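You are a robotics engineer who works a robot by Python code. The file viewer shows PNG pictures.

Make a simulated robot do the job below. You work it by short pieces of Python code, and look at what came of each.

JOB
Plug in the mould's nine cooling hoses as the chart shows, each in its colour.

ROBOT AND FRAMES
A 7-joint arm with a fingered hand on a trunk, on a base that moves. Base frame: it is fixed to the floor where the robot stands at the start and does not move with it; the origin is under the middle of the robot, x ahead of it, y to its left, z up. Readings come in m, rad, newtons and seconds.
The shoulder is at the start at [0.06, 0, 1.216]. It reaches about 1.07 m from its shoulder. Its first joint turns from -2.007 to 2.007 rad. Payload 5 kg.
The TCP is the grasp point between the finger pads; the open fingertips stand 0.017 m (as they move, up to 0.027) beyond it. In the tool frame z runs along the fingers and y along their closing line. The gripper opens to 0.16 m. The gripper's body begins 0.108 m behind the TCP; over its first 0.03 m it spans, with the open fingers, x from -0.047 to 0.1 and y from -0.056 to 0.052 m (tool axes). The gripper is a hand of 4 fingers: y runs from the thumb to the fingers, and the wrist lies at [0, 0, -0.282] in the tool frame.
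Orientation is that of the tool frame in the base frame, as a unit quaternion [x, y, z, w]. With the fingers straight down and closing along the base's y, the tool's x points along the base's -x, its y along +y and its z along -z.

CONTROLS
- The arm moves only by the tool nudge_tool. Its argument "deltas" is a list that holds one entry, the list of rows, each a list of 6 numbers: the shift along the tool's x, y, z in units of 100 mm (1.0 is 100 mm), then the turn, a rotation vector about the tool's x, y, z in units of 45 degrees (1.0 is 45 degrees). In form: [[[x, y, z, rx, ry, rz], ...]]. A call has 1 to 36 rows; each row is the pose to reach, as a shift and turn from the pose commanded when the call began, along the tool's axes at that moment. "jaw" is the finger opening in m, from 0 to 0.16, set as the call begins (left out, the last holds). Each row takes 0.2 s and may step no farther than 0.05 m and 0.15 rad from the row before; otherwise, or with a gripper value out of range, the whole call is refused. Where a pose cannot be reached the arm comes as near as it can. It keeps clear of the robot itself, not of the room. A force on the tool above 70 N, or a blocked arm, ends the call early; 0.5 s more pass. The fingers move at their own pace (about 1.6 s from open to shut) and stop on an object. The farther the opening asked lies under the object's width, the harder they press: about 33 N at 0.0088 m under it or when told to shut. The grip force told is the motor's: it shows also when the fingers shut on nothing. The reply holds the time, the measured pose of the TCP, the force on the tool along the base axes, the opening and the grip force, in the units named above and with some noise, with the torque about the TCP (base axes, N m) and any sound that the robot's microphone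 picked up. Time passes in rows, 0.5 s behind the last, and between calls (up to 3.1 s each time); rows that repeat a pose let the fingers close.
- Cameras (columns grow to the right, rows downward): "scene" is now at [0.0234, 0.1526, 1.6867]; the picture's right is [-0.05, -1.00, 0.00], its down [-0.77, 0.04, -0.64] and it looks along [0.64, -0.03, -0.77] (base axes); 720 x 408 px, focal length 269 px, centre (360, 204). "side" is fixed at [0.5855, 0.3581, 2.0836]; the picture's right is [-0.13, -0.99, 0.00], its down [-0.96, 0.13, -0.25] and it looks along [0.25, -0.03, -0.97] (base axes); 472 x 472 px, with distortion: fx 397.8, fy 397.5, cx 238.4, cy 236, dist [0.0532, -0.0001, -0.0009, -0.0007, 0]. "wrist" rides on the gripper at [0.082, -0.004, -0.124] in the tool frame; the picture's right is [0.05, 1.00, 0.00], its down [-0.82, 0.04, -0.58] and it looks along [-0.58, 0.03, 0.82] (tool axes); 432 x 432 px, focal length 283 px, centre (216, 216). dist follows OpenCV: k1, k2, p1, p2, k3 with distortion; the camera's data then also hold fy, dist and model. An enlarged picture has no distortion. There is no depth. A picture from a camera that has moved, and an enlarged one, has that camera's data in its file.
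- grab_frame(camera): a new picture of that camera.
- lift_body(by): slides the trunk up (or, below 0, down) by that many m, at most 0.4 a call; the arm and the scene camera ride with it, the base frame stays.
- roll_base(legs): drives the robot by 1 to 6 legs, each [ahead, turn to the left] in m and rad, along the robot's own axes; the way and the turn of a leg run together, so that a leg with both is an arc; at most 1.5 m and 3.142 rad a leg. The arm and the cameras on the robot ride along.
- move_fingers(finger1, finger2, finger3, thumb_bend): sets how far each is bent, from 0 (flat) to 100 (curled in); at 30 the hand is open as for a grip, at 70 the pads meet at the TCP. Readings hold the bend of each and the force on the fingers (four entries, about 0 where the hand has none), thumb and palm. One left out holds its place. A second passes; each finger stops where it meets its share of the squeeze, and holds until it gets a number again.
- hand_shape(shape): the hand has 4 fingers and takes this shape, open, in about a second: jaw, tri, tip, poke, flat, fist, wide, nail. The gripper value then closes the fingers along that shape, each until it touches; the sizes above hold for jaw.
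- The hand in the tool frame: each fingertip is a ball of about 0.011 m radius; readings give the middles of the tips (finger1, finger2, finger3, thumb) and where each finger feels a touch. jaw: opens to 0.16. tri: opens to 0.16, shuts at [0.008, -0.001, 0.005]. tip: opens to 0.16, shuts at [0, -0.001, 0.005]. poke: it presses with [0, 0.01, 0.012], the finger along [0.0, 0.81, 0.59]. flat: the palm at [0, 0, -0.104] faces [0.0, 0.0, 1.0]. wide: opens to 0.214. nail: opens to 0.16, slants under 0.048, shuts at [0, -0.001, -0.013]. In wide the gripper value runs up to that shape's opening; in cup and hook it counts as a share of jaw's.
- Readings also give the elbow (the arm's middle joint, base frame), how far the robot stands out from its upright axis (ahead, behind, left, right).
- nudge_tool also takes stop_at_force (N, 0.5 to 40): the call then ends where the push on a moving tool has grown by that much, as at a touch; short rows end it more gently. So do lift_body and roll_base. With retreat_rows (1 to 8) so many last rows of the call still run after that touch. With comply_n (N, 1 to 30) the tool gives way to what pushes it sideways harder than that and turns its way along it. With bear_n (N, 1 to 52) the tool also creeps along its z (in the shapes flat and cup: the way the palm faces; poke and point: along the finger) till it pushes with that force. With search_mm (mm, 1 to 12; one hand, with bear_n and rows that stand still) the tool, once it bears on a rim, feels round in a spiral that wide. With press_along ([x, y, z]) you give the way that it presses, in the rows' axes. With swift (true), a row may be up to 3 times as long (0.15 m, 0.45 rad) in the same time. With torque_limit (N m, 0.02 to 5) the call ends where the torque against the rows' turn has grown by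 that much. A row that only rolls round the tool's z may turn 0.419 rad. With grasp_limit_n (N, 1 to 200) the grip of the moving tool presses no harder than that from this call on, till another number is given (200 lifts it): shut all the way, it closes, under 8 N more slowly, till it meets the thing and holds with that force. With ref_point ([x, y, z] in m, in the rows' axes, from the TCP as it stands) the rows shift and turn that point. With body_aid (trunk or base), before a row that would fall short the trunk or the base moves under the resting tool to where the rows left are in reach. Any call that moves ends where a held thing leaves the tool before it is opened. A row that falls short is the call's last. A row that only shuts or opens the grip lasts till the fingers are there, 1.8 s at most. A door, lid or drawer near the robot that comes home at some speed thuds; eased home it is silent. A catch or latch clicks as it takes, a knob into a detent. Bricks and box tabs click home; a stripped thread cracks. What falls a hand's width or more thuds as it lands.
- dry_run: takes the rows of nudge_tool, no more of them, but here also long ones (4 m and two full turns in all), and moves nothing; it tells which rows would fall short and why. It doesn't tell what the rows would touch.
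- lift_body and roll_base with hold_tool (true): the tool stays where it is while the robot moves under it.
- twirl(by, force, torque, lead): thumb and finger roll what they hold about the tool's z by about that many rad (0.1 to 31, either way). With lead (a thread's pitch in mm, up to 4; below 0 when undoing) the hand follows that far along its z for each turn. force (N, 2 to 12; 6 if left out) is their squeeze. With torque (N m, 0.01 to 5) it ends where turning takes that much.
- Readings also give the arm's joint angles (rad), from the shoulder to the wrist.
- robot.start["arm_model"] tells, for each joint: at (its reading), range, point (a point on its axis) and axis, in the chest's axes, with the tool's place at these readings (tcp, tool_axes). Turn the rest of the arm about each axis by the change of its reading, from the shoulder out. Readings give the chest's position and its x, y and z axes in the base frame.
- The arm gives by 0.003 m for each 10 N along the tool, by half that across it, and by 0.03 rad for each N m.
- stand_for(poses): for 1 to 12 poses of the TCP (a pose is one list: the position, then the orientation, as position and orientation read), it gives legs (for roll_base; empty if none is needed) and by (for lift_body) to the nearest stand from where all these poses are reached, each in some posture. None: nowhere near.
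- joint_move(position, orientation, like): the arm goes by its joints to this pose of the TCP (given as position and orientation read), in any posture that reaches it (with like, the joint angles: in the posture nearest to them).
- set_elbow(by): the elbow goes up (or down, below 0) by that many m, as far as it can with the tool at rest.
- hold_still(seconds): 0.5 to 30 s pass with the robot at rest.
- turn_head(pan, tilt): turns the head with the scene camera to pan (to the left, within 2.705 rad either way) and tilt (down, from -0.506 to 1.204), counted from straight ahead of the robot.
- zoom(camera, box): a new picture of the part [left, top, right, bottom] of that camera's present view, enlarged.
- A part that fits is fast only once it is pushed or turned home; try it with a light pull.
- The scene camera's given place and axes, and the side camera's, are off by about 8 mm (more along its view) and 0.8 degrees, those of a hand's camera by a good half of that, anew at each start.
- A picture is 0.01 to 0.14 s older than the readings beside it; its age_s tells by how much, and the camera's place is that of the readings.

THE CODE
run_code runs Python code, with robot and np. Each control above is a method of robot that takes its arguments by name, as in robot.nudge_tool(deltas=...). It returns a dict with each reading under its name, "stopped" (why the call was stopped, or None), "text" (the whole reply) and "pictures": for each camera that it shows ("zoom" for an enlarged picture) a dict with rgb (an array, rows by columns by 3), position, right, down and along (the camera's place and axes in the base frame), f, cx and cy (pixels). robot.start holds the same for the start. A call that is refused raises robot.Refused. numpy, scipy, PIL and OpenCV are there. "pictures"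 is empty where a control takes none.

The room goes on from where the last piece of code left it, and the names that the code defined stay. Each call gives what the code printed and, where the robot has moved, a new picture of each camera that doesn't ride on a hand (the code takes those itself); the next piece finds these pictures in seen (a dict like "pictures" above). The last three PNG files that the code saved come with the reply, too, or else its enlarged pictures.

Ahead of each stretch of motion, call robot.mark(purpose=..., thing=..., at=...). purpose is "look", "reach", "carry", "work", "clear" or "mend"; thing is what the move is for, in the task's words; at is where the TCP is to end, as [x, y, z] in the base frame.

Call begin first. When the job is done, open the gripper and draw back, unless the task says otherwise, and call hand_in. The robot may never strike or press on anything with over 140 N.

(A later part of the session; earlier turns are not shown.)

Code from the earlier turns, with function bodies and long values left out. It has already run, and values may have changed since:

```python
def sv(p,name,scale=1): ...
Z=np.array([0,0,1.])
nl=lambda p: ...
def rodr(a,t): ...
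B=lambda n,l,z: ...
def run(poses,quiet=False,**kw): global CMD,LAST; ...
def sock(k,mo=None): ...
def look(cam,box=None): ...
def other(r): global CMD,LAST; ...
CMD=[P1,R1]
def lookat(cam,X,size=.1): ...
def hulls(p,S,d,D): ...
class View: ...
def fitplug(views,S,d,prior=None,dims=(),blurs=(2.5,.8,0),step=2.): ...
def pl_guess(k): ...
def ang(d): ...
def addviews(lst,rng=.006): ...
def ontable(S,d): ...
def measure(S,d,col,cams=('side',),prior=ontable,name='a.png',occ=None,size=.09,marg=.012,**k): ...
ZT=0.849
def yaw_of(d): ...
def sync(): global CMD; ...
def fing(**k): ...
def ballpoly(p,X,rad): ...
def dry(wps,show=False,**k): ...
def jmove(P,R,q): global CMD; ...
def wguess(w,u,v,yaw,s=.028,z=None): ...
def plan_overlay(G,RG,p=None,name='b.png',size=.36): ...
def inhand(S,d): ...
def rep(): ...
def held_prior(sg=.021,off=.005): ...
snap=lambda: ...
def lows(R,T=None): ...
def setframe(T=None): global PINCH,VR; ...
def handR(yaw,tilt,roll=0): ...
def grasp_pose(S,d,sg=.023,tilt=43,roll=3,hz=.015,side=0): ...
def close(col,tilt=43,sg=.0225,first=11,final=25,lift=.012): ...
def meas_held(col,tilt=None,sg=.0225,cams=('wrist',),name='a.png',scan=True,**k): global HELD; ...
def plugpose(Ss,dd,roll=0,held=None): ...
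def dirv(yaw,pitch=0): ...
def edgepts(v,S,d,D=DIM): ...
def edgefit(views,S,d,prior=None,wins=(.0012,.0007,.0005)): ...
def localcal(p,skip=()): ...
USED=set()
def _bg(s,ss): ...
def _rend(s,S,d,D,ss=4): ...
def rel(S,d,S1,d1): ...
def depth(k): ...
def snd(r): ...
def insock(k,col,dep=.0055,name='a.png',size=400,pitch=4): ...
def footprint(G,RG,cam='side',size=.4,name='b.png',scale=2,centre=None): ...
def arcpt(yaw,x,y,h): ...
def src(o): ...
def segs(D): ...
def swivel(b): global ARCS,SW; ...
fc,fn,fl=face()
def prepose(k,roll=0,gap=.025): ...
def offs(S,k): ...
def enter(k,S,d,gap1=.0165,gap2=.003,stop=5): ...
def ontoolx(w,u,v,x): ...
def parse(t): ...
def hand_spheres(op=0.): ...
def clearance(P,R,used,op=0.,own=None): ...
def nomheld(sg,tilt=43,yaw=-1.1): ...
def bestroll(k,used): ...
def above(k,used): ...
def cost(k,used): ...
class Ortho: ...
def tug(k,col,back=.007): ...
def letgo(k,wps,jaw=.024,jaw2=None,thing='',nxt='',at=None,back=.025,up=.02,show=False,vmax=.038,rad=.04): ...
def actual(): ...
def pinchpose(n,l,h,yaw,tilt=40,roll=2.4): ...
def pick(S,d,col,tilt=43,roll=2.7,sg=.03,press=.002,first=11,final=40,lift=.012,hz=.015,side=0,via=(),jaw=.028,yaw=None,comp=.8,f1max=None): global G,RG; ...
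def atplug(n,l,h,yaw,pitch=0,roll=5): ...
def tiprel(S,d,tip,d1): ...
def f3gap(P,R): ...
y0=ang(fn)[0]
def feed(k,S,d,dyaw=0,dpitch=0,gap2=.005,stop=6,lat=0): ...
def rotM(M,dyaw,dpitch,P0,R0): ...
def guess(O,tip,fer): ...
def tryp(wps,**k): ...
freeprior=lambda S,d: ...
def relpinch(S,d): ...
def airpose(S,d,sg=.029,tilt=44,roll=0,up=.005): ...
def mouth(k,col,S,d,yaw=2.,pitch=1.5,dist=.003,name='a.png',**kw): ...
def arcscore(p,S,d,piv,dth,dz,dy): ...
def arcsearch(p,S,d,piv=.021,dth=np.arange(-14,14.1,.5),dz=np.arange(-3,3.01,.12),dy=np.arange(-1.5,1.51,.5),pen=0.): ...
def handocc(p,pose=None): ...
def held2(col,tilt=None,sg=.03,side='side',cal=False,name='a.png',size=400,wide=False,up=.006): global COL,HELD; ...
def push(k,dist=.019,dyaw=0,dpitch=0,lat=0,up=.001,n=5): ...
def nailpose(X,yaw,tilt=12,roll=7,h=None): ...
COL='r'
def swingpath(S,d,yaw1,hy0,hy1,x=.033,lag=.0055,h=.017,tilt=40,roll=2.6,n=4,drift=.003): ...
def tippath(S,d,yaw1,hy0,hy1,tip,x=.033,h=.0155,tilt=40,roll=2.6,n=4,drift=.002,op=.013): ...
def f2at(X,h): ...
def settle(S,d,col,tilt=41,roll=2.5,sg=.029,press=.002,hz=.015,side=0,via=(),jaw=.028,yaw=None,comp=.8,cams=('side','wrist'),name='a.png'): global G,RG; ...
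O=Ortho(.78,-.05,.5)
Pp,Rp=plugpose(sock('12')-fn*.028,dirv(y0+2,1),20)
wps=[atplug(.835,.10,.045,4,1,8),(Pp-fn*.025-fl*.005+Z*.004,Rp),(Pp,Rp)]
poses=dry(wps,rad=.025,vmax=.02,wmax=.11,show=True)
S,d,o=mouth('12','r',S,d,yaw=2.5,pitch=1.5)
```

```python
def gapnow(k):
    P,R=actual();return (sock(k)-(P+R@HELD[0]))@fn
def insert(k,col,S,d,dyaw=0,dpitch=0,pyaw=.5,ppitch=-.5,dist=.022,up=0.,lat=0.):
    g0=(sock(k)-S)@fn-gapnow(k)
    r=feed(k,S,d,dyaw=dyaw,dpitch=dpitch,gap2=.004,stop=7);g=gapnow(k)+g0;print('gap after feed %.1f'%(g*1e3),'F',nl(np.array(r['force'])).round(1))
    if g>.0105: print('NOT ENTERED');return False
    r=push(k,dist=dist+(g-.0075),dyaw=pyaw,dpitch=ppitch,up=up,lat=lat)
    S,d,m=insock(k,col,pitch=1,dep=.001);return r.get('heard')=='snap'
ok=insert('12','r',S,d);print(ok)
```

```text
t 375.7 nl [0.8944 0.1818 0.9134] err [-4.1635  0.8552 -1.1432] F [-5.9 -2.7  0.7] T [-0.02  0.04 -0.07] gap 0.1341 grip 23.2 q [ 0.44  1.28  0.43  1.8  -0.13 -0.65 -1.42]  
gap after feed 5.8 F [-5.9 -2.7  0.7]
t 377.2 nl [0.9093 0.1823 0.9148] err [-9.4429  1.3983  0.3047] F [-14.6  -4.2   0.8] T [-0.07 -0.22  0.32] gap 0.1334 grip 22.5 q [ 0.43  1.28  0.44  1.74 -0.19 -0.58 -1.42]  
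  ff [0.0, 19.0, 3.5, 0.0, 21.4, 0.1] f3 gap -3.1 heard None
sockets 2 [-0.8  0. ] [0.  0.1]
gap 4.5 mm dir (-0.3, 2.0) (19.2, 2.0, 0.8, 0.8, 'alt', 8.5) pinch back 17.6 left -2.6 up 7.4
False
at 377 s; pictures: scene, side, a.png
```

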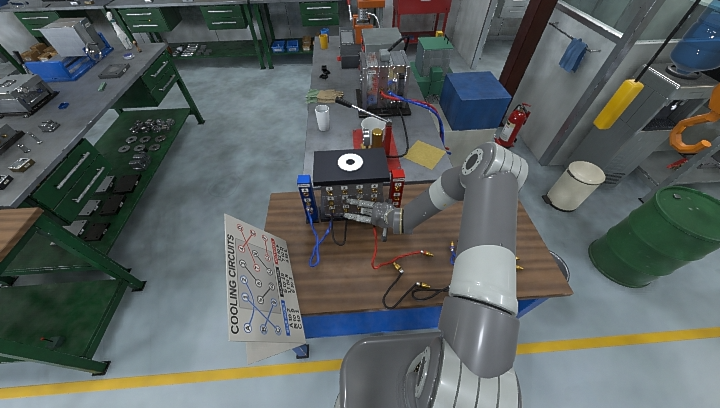

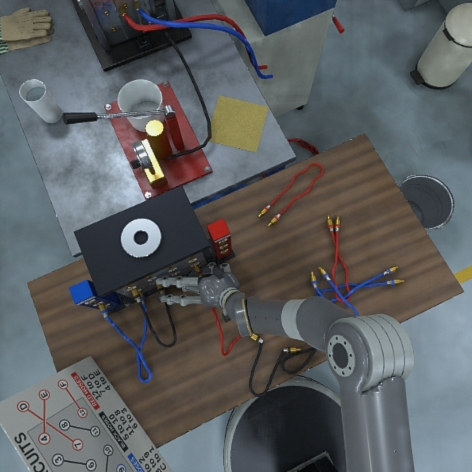

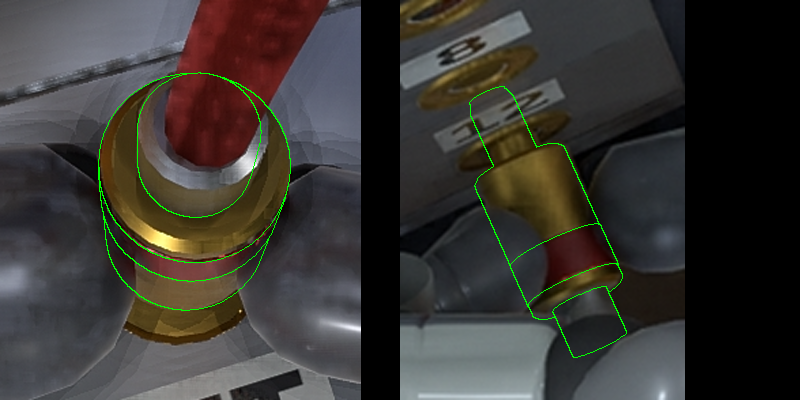

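```python
def torim(k,col,S,d,m,jaw=.017,up=.001,back=.0365,dyaw=0,dpitch=0):
    Pa,Ra=actual();R0=CMD[1].copy();P0=CMD[0].copy();upv=np.cross(fn,R0[:,1]);upv/=np.linalg.norm(upv)
    M1=sock(k)-fn*((sock(k)-S)@fn+back)+upv*up
    Rm=rodr(Z,np.radians(dyaw))@rodr(fl,-np.radians(dpitch));R1=Rm@R0;P1=M1-R1@(Ra.T@(m-Pa))
    Pm=Pa-fn*.002
    r=run([((P0+Pm)/2,R0),(Pm,R0),(Pm+fn*((P1-Pm)@fn)*.5+upv*((P1-Pm)@upv)*.3,R0),(Pm*.15+P1*.85,R1),(P1,R1)],jaw=jaw,quiet=True)
    r=run([tuple(CMD)]*3,jaw=.003,grasp_limit_n=25,quiet=True);rep()
    return insock(k,col,pitch=2,name='b.png')
S,d,m=insock('12','r',pitch=1,dep=.004)
robot.mark(purpose='work',thing='red hose plug, port 12: push it home by its rim',at=(actual()[0]-fn*.014).tolist())
S,d,m=torim('12','r',S,d,m,dyaw=-1)
```

```text
sockets 2 [-0.8  0. ] [0.1 0.1]
gap 4.3 mm dir (-0.3, 2.1) (19.4, 2.0, 0.8, 0.8, 'alt', 9.4) pinch back 17.8 left -2.6 up 7.5
 pinch z 0.9143 ff [0.0, 18.9, 0.0, 0.1, 23.7, 0.0] touch [None, [-0.004, 0.0044, -0.0063], None, [-0.007, -0.0108, -0.0023]] tips [[29.7, 103.2, 1.0], [-0.2, 11.2, -12.2], [-30.2, 104.6, 0.1], [0.1, -19.3, -13.0]]
sockets 1 [ 0.1 -0.1] [0. 0.]
gap 4.3 mm dir (0.4, 1.3) (23.1, -0.4, 0.3, -0.4, 'alt', 8.9) pinch back 39.8 left -1.5 up 0.6
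at 380 s; pictures: scene, side, a.png, b.png
```

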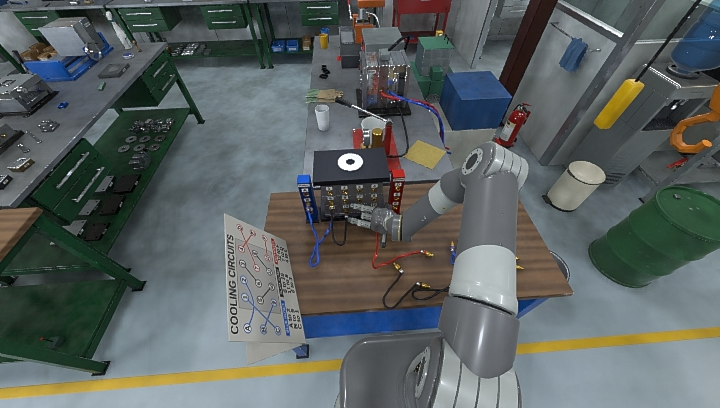

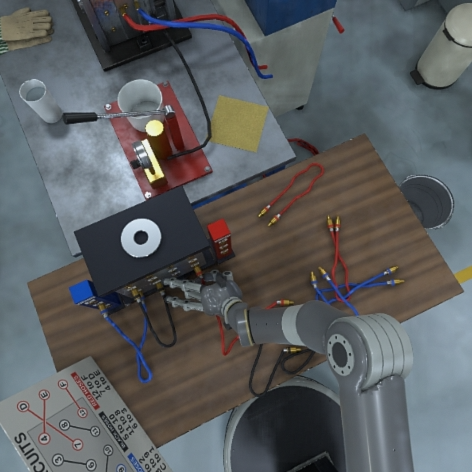

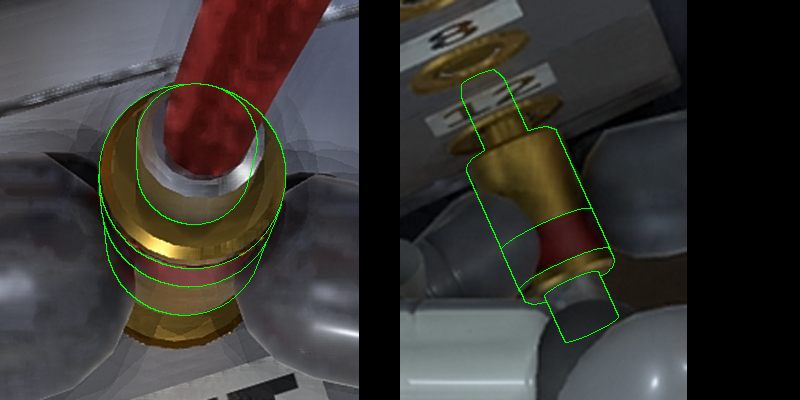

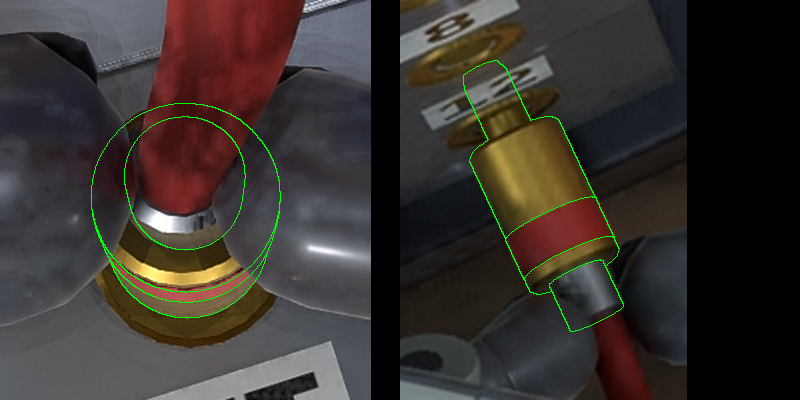

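```python
r=other(robot.move_fingers(finger1=0,finger3=0))
r=push('12',dist=.021,up=.001,lat=0)
S,d,m=insock('12','r',pitch=1,dep=.001)
```

```text
t 382.8 nl [0.8961 0.1853 0.9063] err [-15.7028   3.1196  -2.1644] F [-28.2  -2.1   0.6] T [ 0.1  -0.32  0.17] gap 0.1185 grip 32.5 q [ 0.43  1.29  0.43  1.78 -0.13 -0.64 -1.42]  {'heard': 'snap'}
  ff [0.0, 36.6, 3.7, 0.0, 24.4, 0.0] f3 gap 8.0 heard snap
sockets 1 [-1.1 -0.1] [0. 0.]
gap 0.2 mm dir (0.2, -1.5) (19.5, -0.8, 0.6, 0.0, 'alt', 10.9) pinch back 38.0 left 0.4 up -0.6
at 383 s; pictures: scene, side, a.png
```

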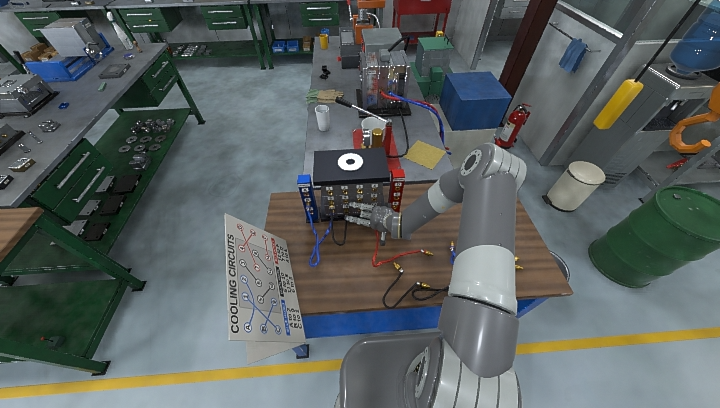

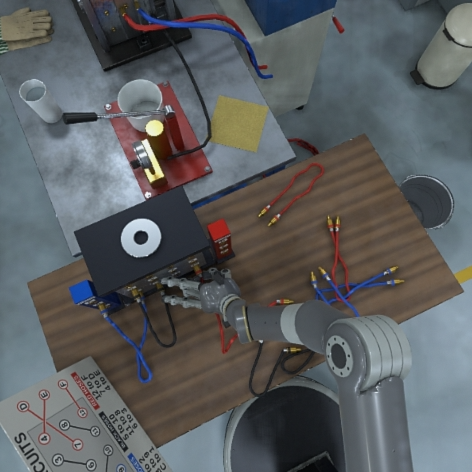

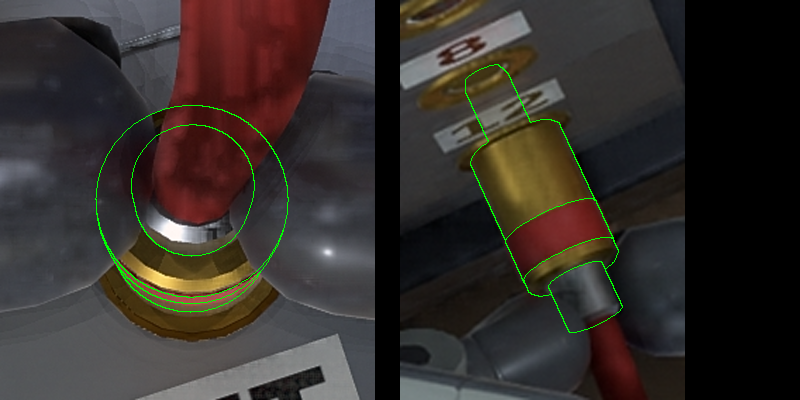

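```python
tug('12','r',back=.004);USED.add('12');insock('12','r',pitch=0,dep=.001,name='c.png')
O=Ortho(.74,.03,.4);O.show('a.png');sv(lookat('scene',B(.72,.05,ZT+.01),.4),'b.png',1.5)
```

```text
tug: F [ 5.5 -2.9  0.5] hand came back 1.9 mm
sockets 1 [0.1 0.5] [0. 0.]
gap 0.5 mm dir (-0.3, 0.6) (20.0, 1.2, 0.8, 0.4, 'alt', 10.4) pinch back 37.4 left -0.5 up -0.6
at 384 s; pictures: scene, side, c.png, a.png, b.png
```

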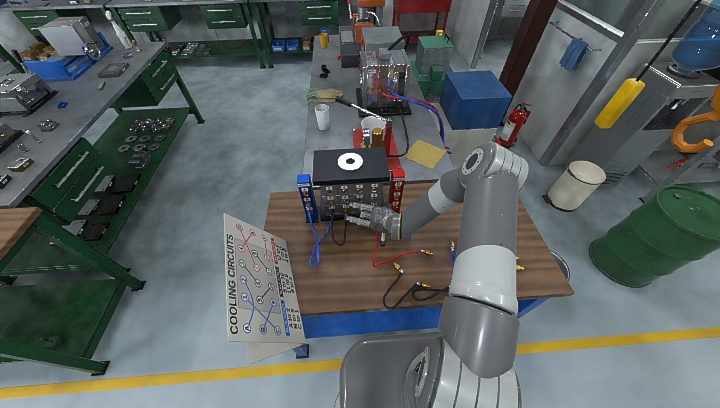

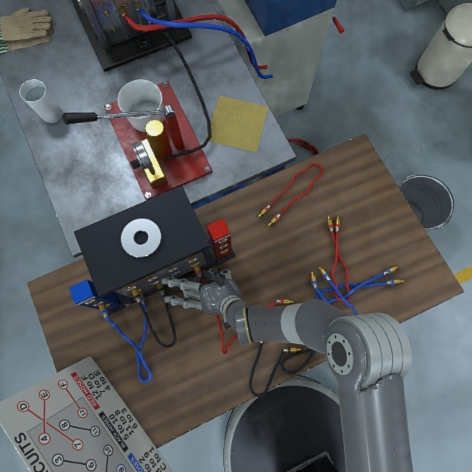

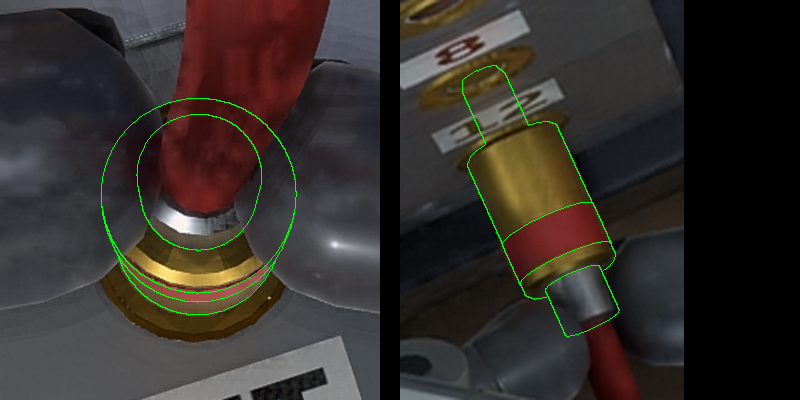

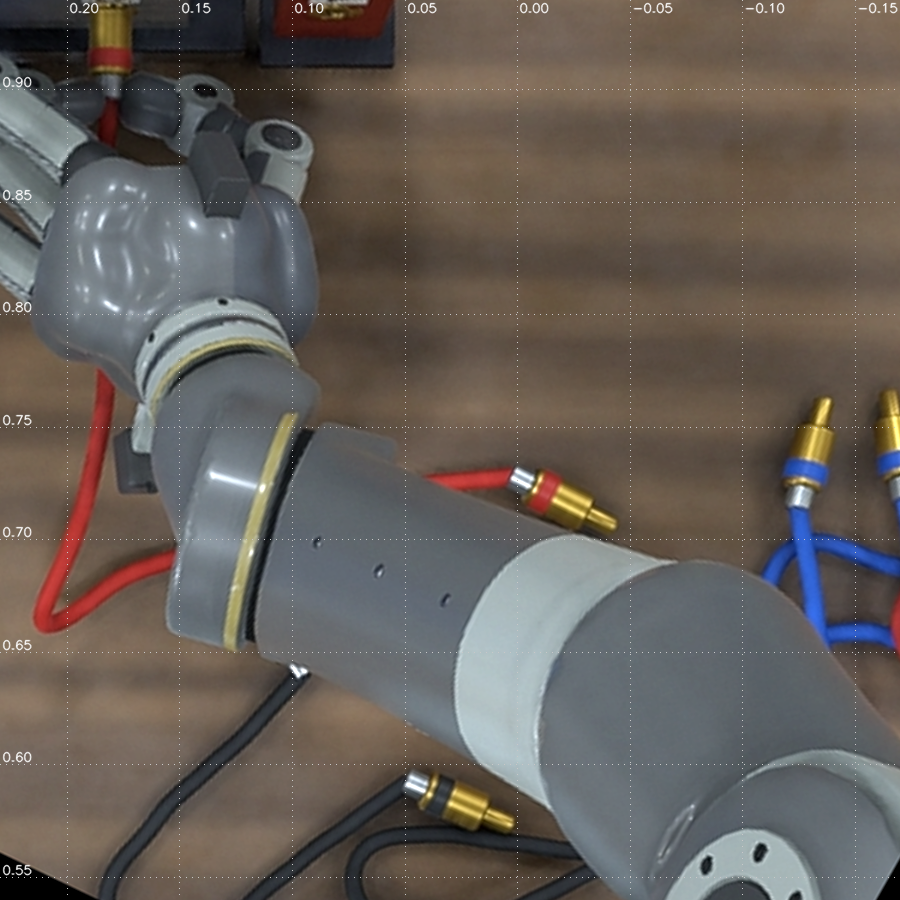

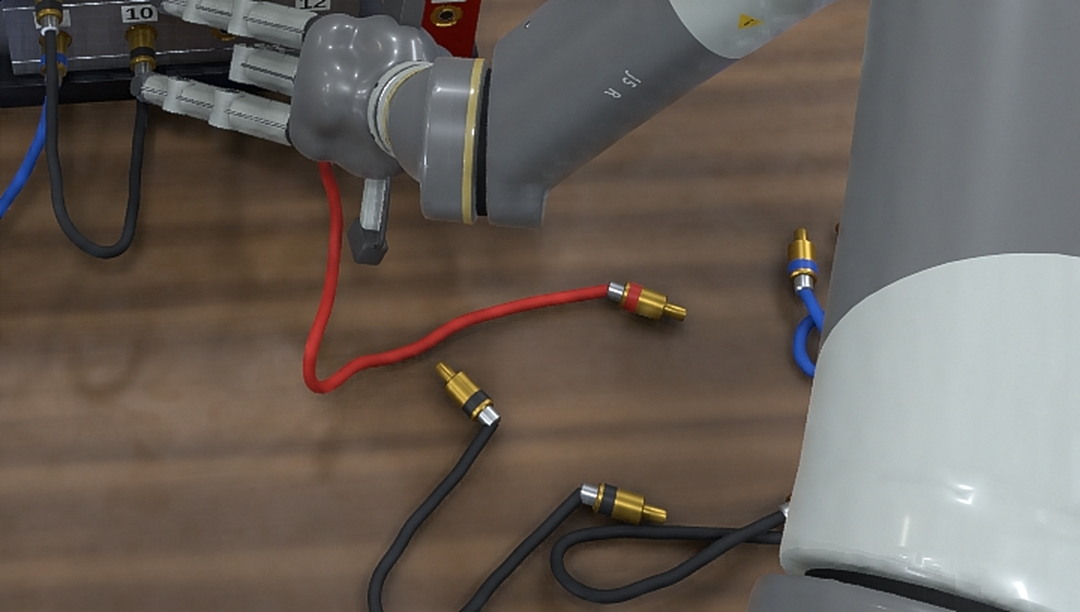

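```python
S,d,im=measure(*guess(O,(617,525),(513,475)),'r',name='c.png');Sp,dp=S,d
G,RG=grasp_pose(S,d,sg=.026,tilt=43,roll=2.7)
O.show('a.png',hands=[(G,RG,.009)],plugs=[(S,d)],hmax=.05)
wps=[pinchpose(.79,.11,.13,-35,36,6),pinchpose(.745,.03,.10,-90,40,3),(G+Z*.05,RG),(G+Z*.018,RG)]
poses=tryp([(CMD[0]-fn*.03+Z*.02,CMD[1])]+wps,rad=.04);print([(round(clearance(*x,USED,op=.009)[0][0],3),clearance(*x,USED,op=.009)[0][1]) for x in poses])
```

```text
plug [ 0.7115 -0.0306  0.8584] (-117.1, 1.7) 133
20 every row is in reach
[[ 0.44  1.26  0.43  1.85 -0.08 -0.69 -1.44  0.  ]
 [ 0.4   1.15  0.4   2.    0.15 -0.78 -1.44  0.  ]
 [ 0.28  1.02  0.34  2.09  0.53 -0.81 -1.45  0.  ]
 [ 0.15  0.95  0.26  2.11  0.9  -0.79 -1.49  0.  ]
 [ 0.06  0.96  0.21  2.07  1.21 -0.83 -1.47  0.  ]
 [ 0.    1.    0.18  1.99  1.51 -0.87 -1.48  0.  ]
 [-0.02  1.04  0.16  1.89  1.81 -0.94 -1.5   0.  ]
 [-0.    1.11  0.15  1.76  2.08 -1.03 -1.51  0.  ]
 [ 0.02  1.2   0.14  1.61  2.32 -1.14 -1.49  0.  ]
 [ 0.04  1.29  0.13  1.49  2.43 -1.2  -1.47  0.  ]]
[(np.float64(0.009), 'th-12'), (np.float64(0.025), 'th-12'), (np.float64(0.039), 'f2-12'), (np.float64(0.037), 'f3-face'), (np.float64(0.036), 'f3-face'), (np.float64(0.036), 'f3-face'), (np.float64(0.034), 'f3-face'), (np.float64(0.03), 'f3-face'), (np.float64(0.028), 'f3-face'), (np.float64(0.029), 'f3-mfR'), (np.float64(0.027), 'f3-mfR'), (np.float64(0.029), 'f3-mfR'), (np.float64(0.034), 'f3-mfR'), (np.float64(0.039), 'f1-mfR'), (np.float64(0.044), 'f1-mfR'), (np.float64(0.06), 'f1-mfR'), (np.float64(0.057), 'f1-bench'), (np.float64(0.047), 'f1-bench'), (np.float64(0.027), 'f1-bench'), (np.float64(0.015), 'f1-bench')]
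at 384 s; pictures: scene, side, c.png, a.png
```

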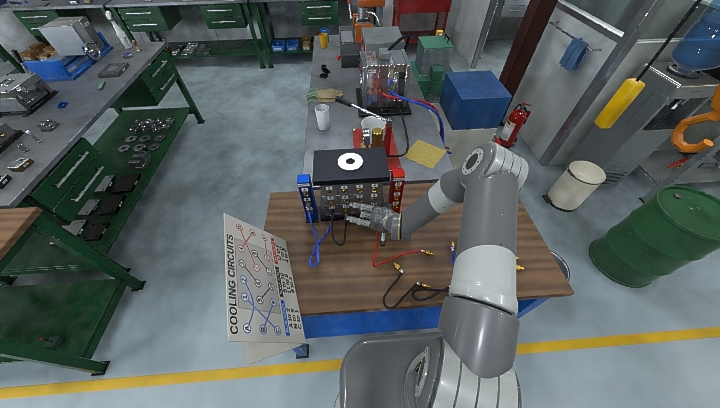

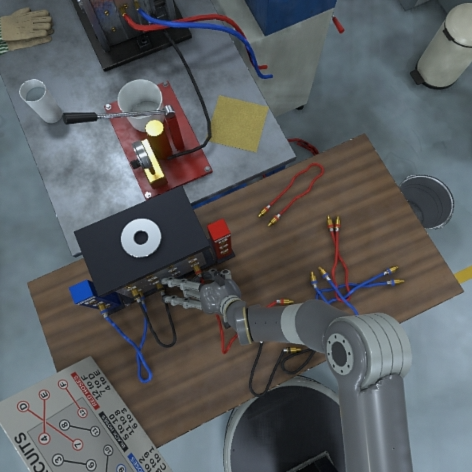

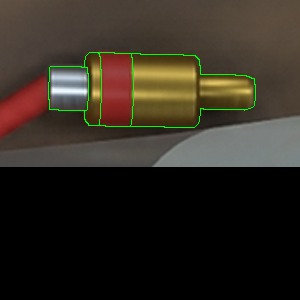

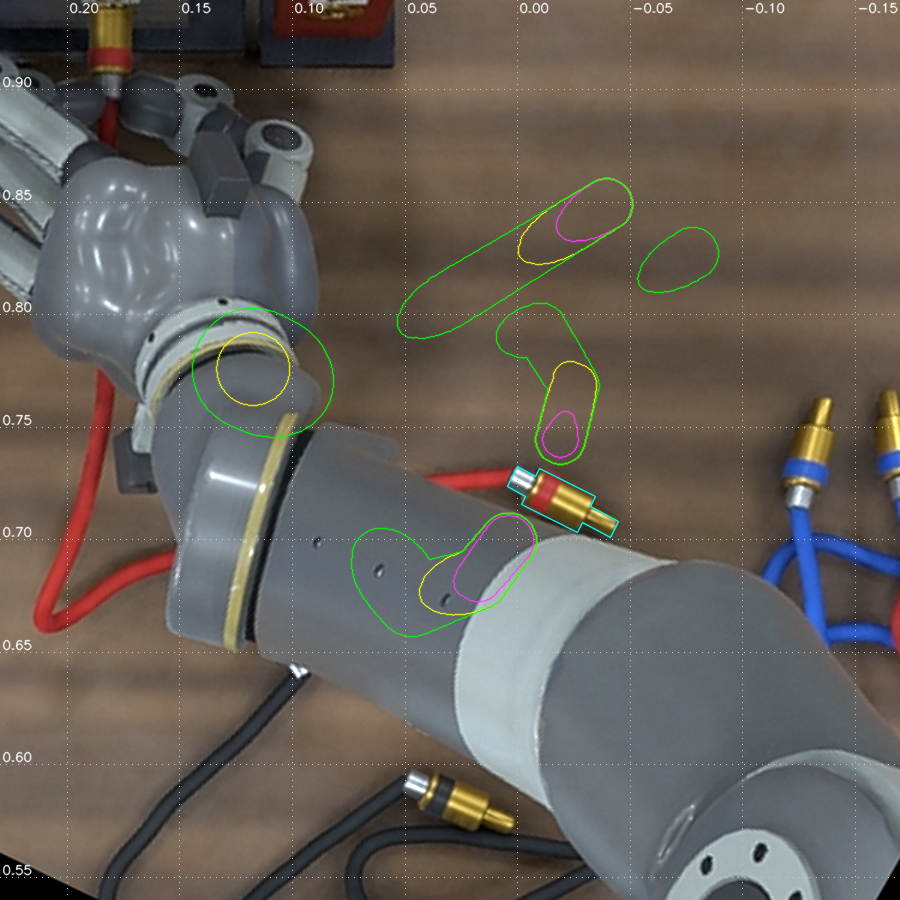

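```python
print(wps)
print(nl(G),Sp,dp,COL)
```

```text
[(array([0.7256, 0.3499, 0.9689]), array([[-0.7557,  0.2565,  0.6026],
       [ 0.2953,  0.9547, -0.0361],
       [-0.5846,  0.1507, -0.7972]])), (array([0.7046, 0.2518, 0.9393]), array([[-0.2047,  0.9345,  0.291 ],
       [ 0.7389,  0.3426, -0.5802],
       [-0.6419,  0.0963, -0.7607]])), (array([0.6916, 0.2073, 0.9047]), array([[ 0.1473,  0.989 , -0.0168],
       [ 0.7171, -0.1185, -0.6868],
       [-0.6812,  0.0891, -0.7266]])), (array([0.6916, 0.2073, 0.8727]), array([[ 0.1473,  0.989 , -0.0168],
       [ 0.7171, -0.1185, -0.6868],
       [-0.6812,  0.0891, -0.7266]]))]
[ 0.7219 -0.0166  0.8547] [0.6861 0.1908 0.8584] [-0.1579 -0.987   0.0291] r
at 384 s; pictures: none, as the robot has not moved
```

```python
O=Ortho(.76,0.0,.6);O.show('a.png',hands=[(G,RG,.013)],plugs=[(Sp,dp)])
```

```text
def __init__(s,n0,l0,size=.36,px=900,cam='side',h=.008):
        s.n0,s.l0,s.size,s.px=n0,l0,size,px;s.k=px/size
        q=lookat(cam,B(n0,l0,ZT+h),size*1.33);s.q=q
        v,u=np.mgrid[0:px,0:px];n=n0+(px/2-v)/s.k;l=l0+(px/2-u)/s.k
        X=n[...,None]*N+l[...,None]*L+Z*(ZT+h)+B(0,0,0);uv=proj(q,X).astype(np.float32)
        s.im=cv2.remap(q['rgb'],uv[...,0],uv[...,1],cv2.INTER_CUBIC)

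at 384 s; pictures: a.png
```

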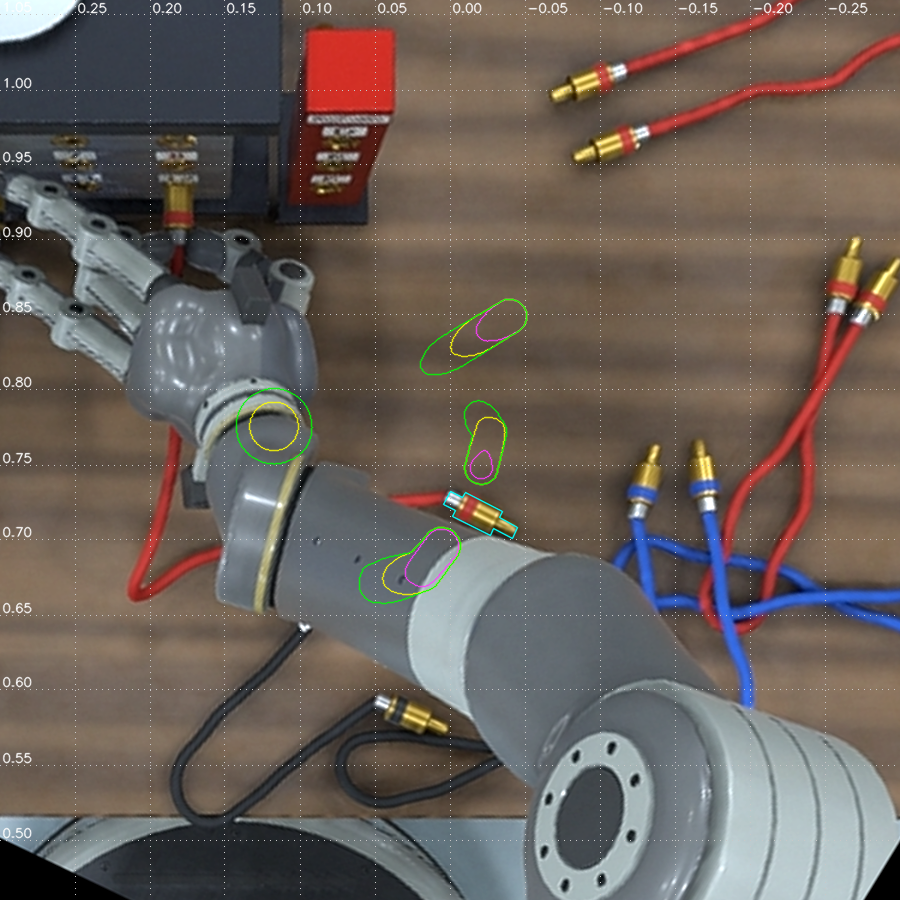

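```python
r=letgo('12',wps,jaw=.028,thing='red hose in port 12',nxt='free plug of the red hose 12-F',at=G)
COL='r';swivel(True)
S,d,im=measure(Sp,dp,'r',cams=('side','wrist'),occ=handocc);relpinch(S,d)
```

```text
t 389.6 nl [ 0.7222 -0.0172  0.8731] err [ 0.3649 -0.6728  0.3946] F [ 0.6 -0.6  0.2] T [0.02 0.   0.  ] gap 0.0281 grip 0.0 q [ 0.03  1.33  0.13  1.45  2.42 -1.2  -1.47]  
plug [ 0.7382 -0.0603  0.858 ] (-145.2, -0.0) 727
pinch back 19.0 left -51.0 up 24.2 | tilt 33.8 yaw -30.7
at 390 s; pictures: scene, side, a.png
```

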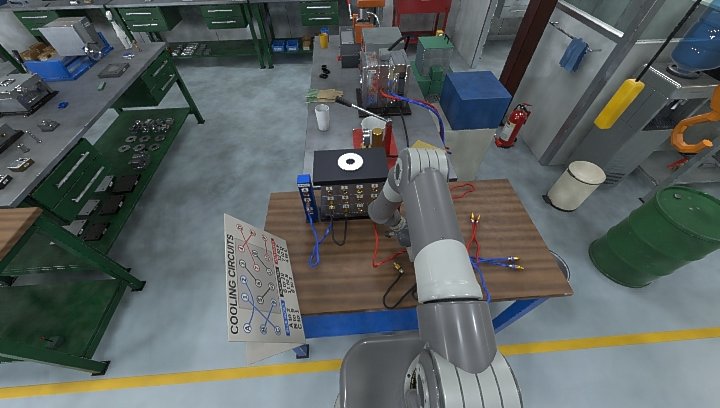

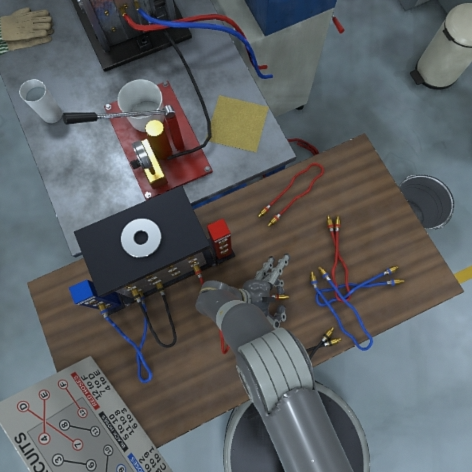

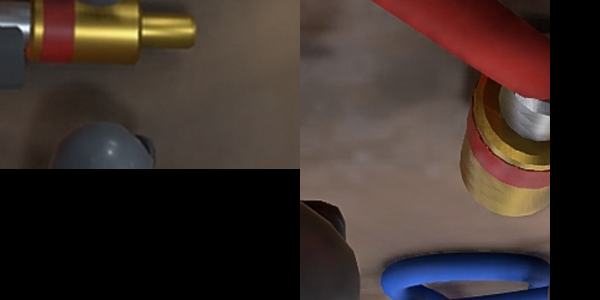

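```python
O=Ortho(.72,0.0,.3);O.show('a.png',hands=[(G,RG,.013)],plugs=[(Sp,dp)])
p=look('wrist');sv(p,'b.png',2);rep()
```

```text
pinch z 0.8820 ff [0.0, 0.1, 0.0, 0.0, 0.1, 0.0] touch None tips [[29.2, 122.5, -12.3], [-0.5, 23.9, -11.2], [-30.3, 125.7, -15.2], [-0.3, -26.8, -14.1]]
at 390 s; pictures: a.png, b.png
```

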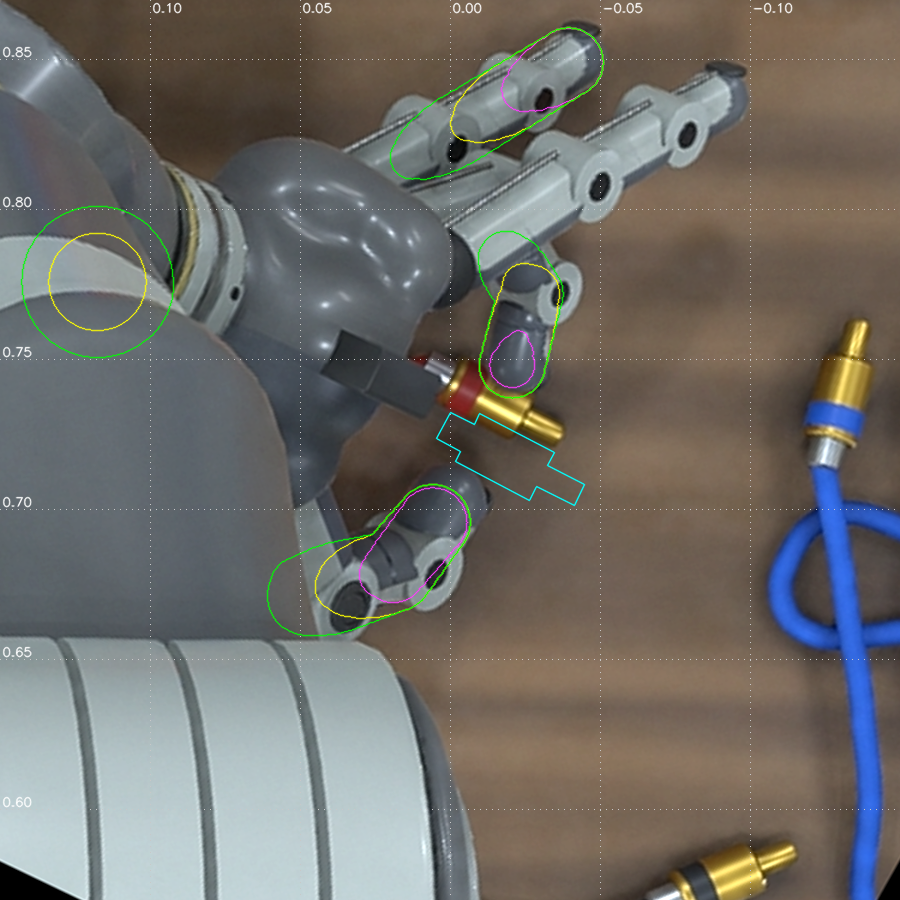

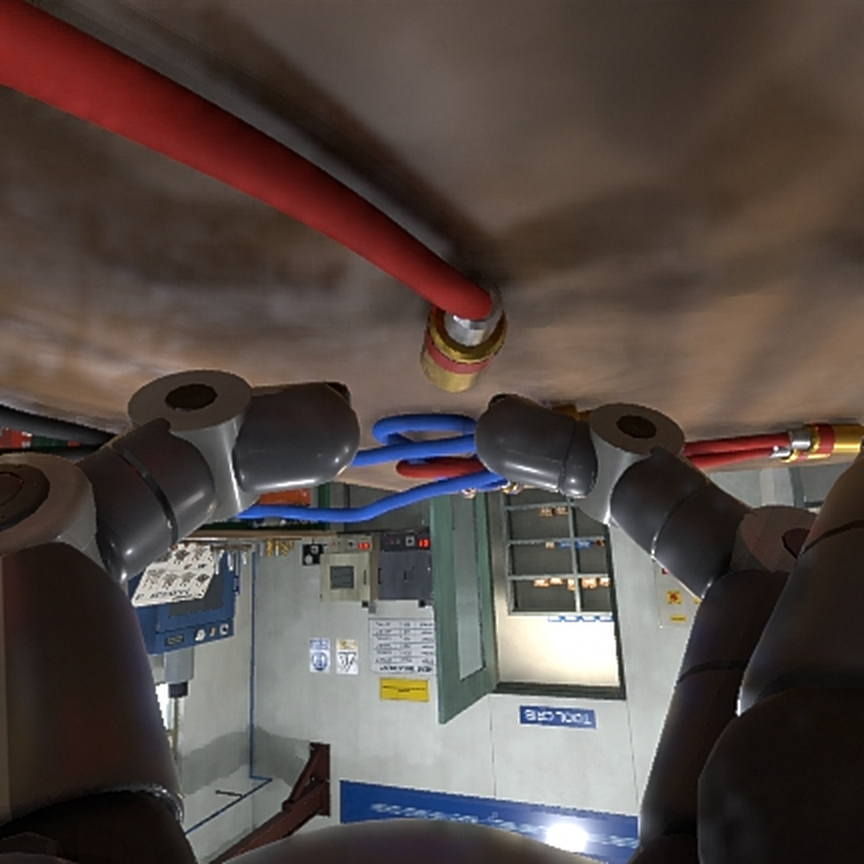

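```python
S,d=guess(O,(565,438),(425,366))
S,d,im=measure(S,d,'r',cams=('side','wrist'),occ=handocc);relpinch(S,d)
```

```text
plug [ 0.731  -0.0239  0.8577] (-118.0, -4.1) 521
pinch back 13.1 left -13.2 up 23.6 | tilt 46.9 yaw -3.9
at 390 s; pictures: a.png
```

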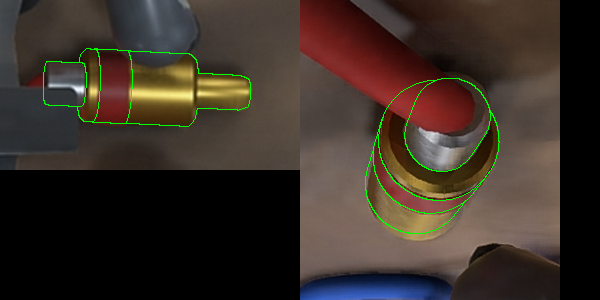

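```python
d=dirv(-118,0);S[2]=ZT+.009
G1,RG1=grasp_pose(S,d,sg=.026,tilt=43,roll=2.7)
robot.mark(purpose='reach',thing='free plug of the red hose 12-F',at=G1.tolist())
ok,S,d=settle(S,d,'r',tilt=43,roll=2.7,sg=.026,via=[(G1+Z*.015,RG1)])
```

```text
t 390.7 nl [ 0.741  -0.0093  0.8559] err [0.1536 0.6564 3.1946] F [-3.7  0.6 10.2] T [-0.02 -0.53 -0.05] gap 0.0281 grip 0.0 q [ 0.02  1.4   0.14  1.34  2.45 -1.24 -1.48]  
 pinch z 0.8654 ff [5.3, 0.0, 0.0, 0.1, 4.5, 0.0] touch [[0.036, 0.1231, -0.0081], None, None, [0.0068, -0.0276, -0.0028]] tips [[31.5, 124.5, -13.4], [-0.5, 23.9, -11.2], [-30.3, 125.7, -15.2], [-0.6, -26.2, -14.9]]
plug [ 0.7308 -0.0237  0.858 ] (-116.8, -4.4) 485
pinch back 27.1 left -1.0 up 5.4 | tilt 47.3 yaw -2.0
ok True
at 391 s; pictures: scene, side, a.png
```

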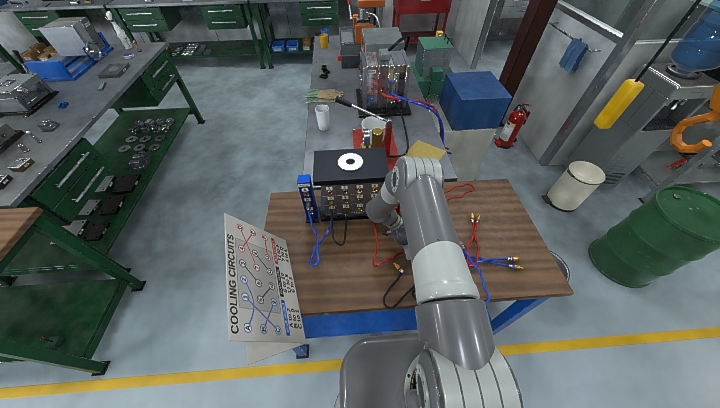

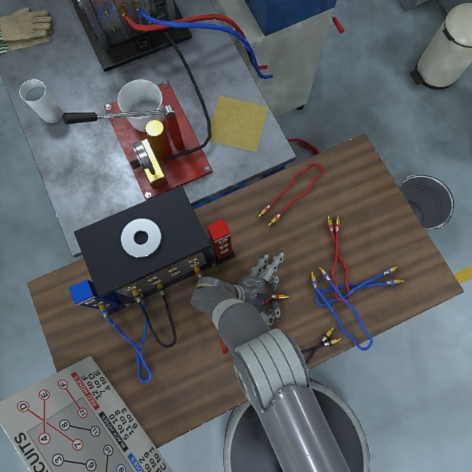

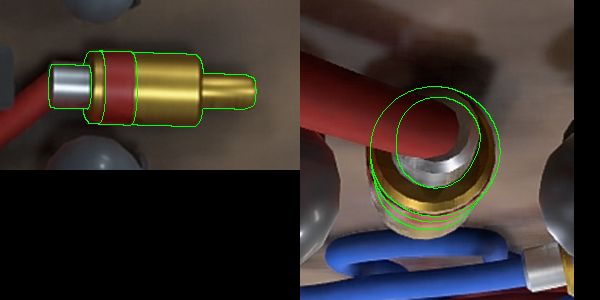

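```python
ok=close('r',final=33);print(ok)
S,d,im=held2('r',tilt=43,sg=.026)
```

```text
pinch z 0.8658 ff [7.7, 8.3, 0.0, 0.1, 8.8, 0.0] touch [[0.0357, 0.121, -0.0056], [-0.0002, 0.0058, -0.0098], None, [0.0009, -0.0111, -0.0086]] tips [[30.0, 122.1, -11.9], [0.7, 14.4, -11.8], [-30.7, 113.3, -7.2], [0.3, -20.3, -13.8]]
 pinch z 0.8774 ff [5.2, 27.6, 0.0, 0.0, 27.7, 0.0] touch [[0.0357, 0.103, 0.0071], [-0.0007, 0.0078, -0.0034], None, [-0.0025, -0.0111, -0.005]] tips [[30.2, 104.2, 0.3], [-0.3, 14.4, -10.5], [-30.5, 93.9, 3.9], [0.3, -19.1, -13.6]]
 pinch z 0.8755 ff [0.1, 27.7, 0.0, 0.0, 27.6, 0.0] touch [None, [-0.0005, 0.0075, -0.0038], None, [-0.0017, -0.0107, -0.0047]] tips [[29.3, 118.2, -8.6], [-0.3, 14.4, -10.5], [-29.2, 124.3, -14.7], [0.3, -19.1, -13.6]]
True
plug [ 0.7302 -0.0244  0.8694] (-113.0, -0.7) (30.1, -0.5, 0.5, -0.5, 'alt', 18.4) (29.0, -0.2, 0.0, -0.4) | back 26.2 up 5.1, y -1.1, tilt 43.9 yaw 2.1
at 395 s; pictures: scene, side, a.png
```

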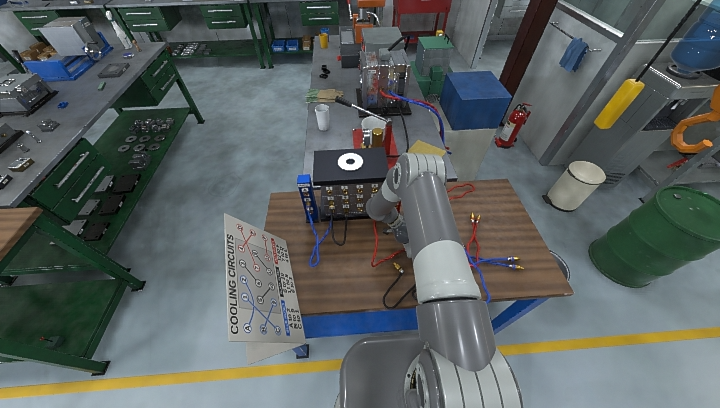

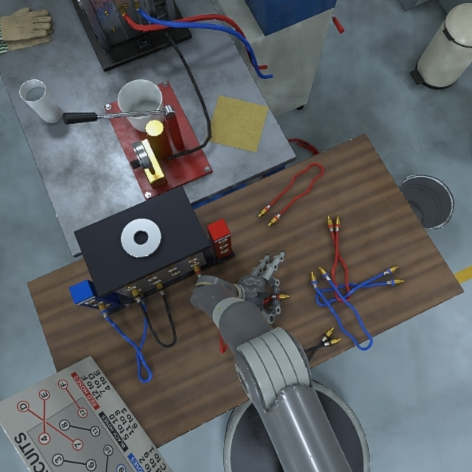

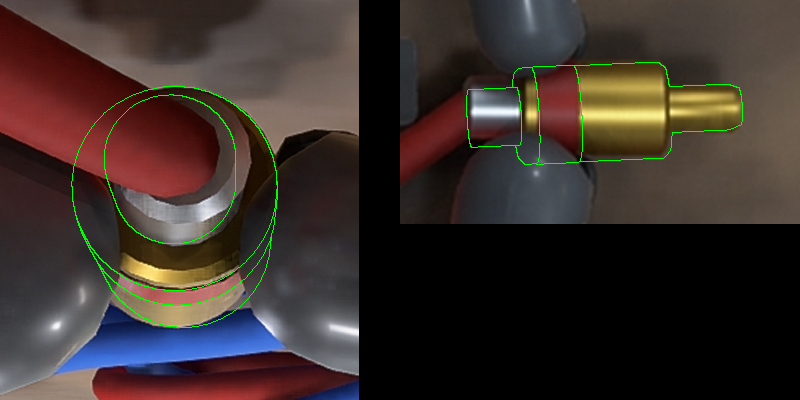

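```python
print(bestroll('F',USED),y0)
for roll in (0,5,10,15,20,25,30):
    P,R=plugpose(sock('F')+fn*.0,dirv(y0+2,1.5),roll)
    print(roll,[(round(a*1e3,1),b) for a,b in clearance(P,R,USED,0,own='F')[:4]],'f3',round(f3gap(P,R)*1e3,1))
wps=[atplug(.74,-.02,.05,-100,0,4),atplug(.79,.02,.07,-50,0,8),atplug(.85,.078,.067,-5,1,12),plugpose(sock('F')-fn*.03,dirv(y0+2,1.5),12)]
ps=tryp(wps,rad=.04,vmax=.035)
```

```text
(8.0, 5, np.float64(0.014429338609460073)) -0.3
0 [(np.float64(-3.6), 'f3-face'), (np.float64(10.3), 'f1-12'), (np.float64(14.7), 'f2-mfR'), (np.float64(35.7), 'f1-base')] f3 -3.6
5 [(np.float64(-3.4), 'f3-face'), (np.float64(10.6), 'f1-12'), (np.float64(14.7), 'f2-mfR'), (np.float64(42.6), 'f1-base')] f3 -3.4
10 [(np.float64(-3.3), 'f3-face'), (np.float64(13.2), 'f1-12'), (np.float64(14.7), 'f2-mfR'), (np.float64(45.5), 'f2-base')] f3 -3.3
15 [(np.float64(-3.2), 'f3-face'), (np.float64(14.7), 'f2-mfR'), (np.float64(18.0), 'f1-12'), (np.float64(47.6), 'f2-base')] f3 -3.2
20 [(np.float64(-3.1), 'f3-face'), (np.float64(14.7), 'f2-mfR'), (np.float64(24.1), 'f1-12'), (np.float64(48.5), 'th-bench')] f3 -3.1
25 [(np.float64(-3.1), 'f3-face'), (np.float64(14.7), 'f2-mfR'), (np.float64(31.2), 'f1-12'), (np.float64(45.0), 'th-bench')] f3 -3.1
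30 [(np.float64(-3.1), 'f3-face'), (np.float64(14.7), 'f2-mfR'), (np.float64(39.0), 'f1-12'), (np.float64(41.5), 'th-bench')] f3 -3.1
18 every row is in reach
[[ 0.02  1.35  0.14  1.39  2.44 -1.24 -1.5   0.  ]
 [-0.01  1.26  0.13  1.56  2.24 -1.13 -1.52  0.  ]
 [-0.06  1.2   0.09  1.72  1.95 -0.99 -1.48  0.  ]
 [-0.09  1.15  0.05  1.86  1.61 -0.9  -1.37  0.  ]
 [-0.08  1.12  0.03  1.97  1.22 -0.89 -1.22  0.  ]
 [-0.    1.11  0.04  2.04  0.87 -0.94 -1.14  0.  ]
 [ 0.09  1.12  0.06  2.05  0.52 -0.96 -1.12  0.  ]
 [ 0.2   1.13  0.07  2.02  0.15 -0.93 -1.13  0.  ]
 [ 0.26  1.16  0.08  1.89 -0.17 -0.81 -1.11  0.  ]]
at 395 s; pictures: scene, side
```

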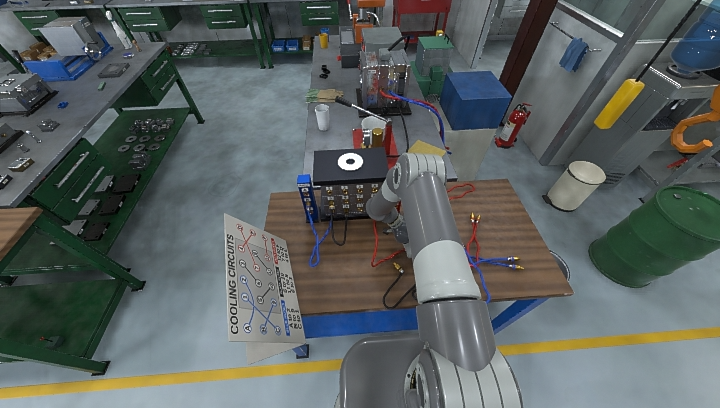

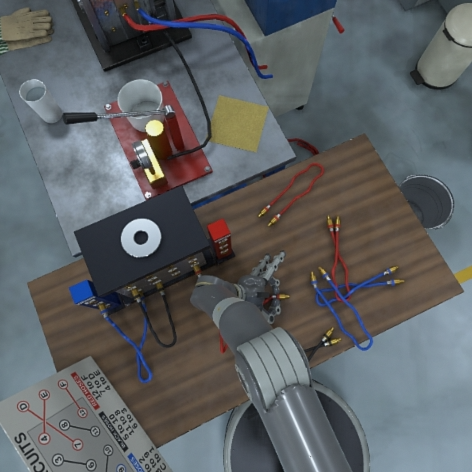

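```python
Pe,Re=plugpose(sock('F')-fn*.03,dirv(y0+2,1.5),20)
wps=[atplug(.74,-.02,.05,-100,0,5),atplug(.79,.02,.07,-50,0,14),atplug(.85,.078,.068,-5,1,20),(Pe,Re)]
robot.mark(purpose='carry',thing='red hose plug to port F',at=plugpose(sock('F'),dirv(y0+2,1.5),20)[0].tolist())
r=run(dry(wps,rad=.04,vmax=.035));rep()
S,d,im=held2('r',cal=True,size=450);print(offs(S+d*.014,'F'),'f3',f3gap(*actual()))
```

```text
t 399.4 nl [0.8745 0.0866 0.91  ] err [-0.1904  0.6132 -0.6261] F [-0.5 -0.  -1.2] T [ 0.03  0.01 -0.02] gap 0.1215 grip 27.6 q [ 0.29  1.18  0.05  1.82 -0.46 -0.81 -0.82]  
 pinch z 0.9187 ff [0.1, 27.1, 0.0, 0.0, 27.2, 0.0] touch [None, [-0.0001, 0.0077, -0.0046], None, [-0.0023, -0.0103, -0.0047]] tips [[30.3, 113.8, -6.3], [-0.3, 14.4, -10.5], [-30.1, 125.7, -17.0], [0.3, -19.1, -13.6]]
sockets 1 [-0.6  0.9] [0. 0.]
plug [0.8924 0.0849 0.9129] (0.0, 0.9) (25.4, 0.0, 0.2, 0.5, 'alt', 20.6) (31.2, -0.2, 0.1, -0.0) | back 26.0 up 5.1, y -0.8, tilt 43.5 yaw 0.3
[-16.2   0.6  -0.8] f3 0.026938873392380065
at 399 s; pictures: scene, side, a.png
```

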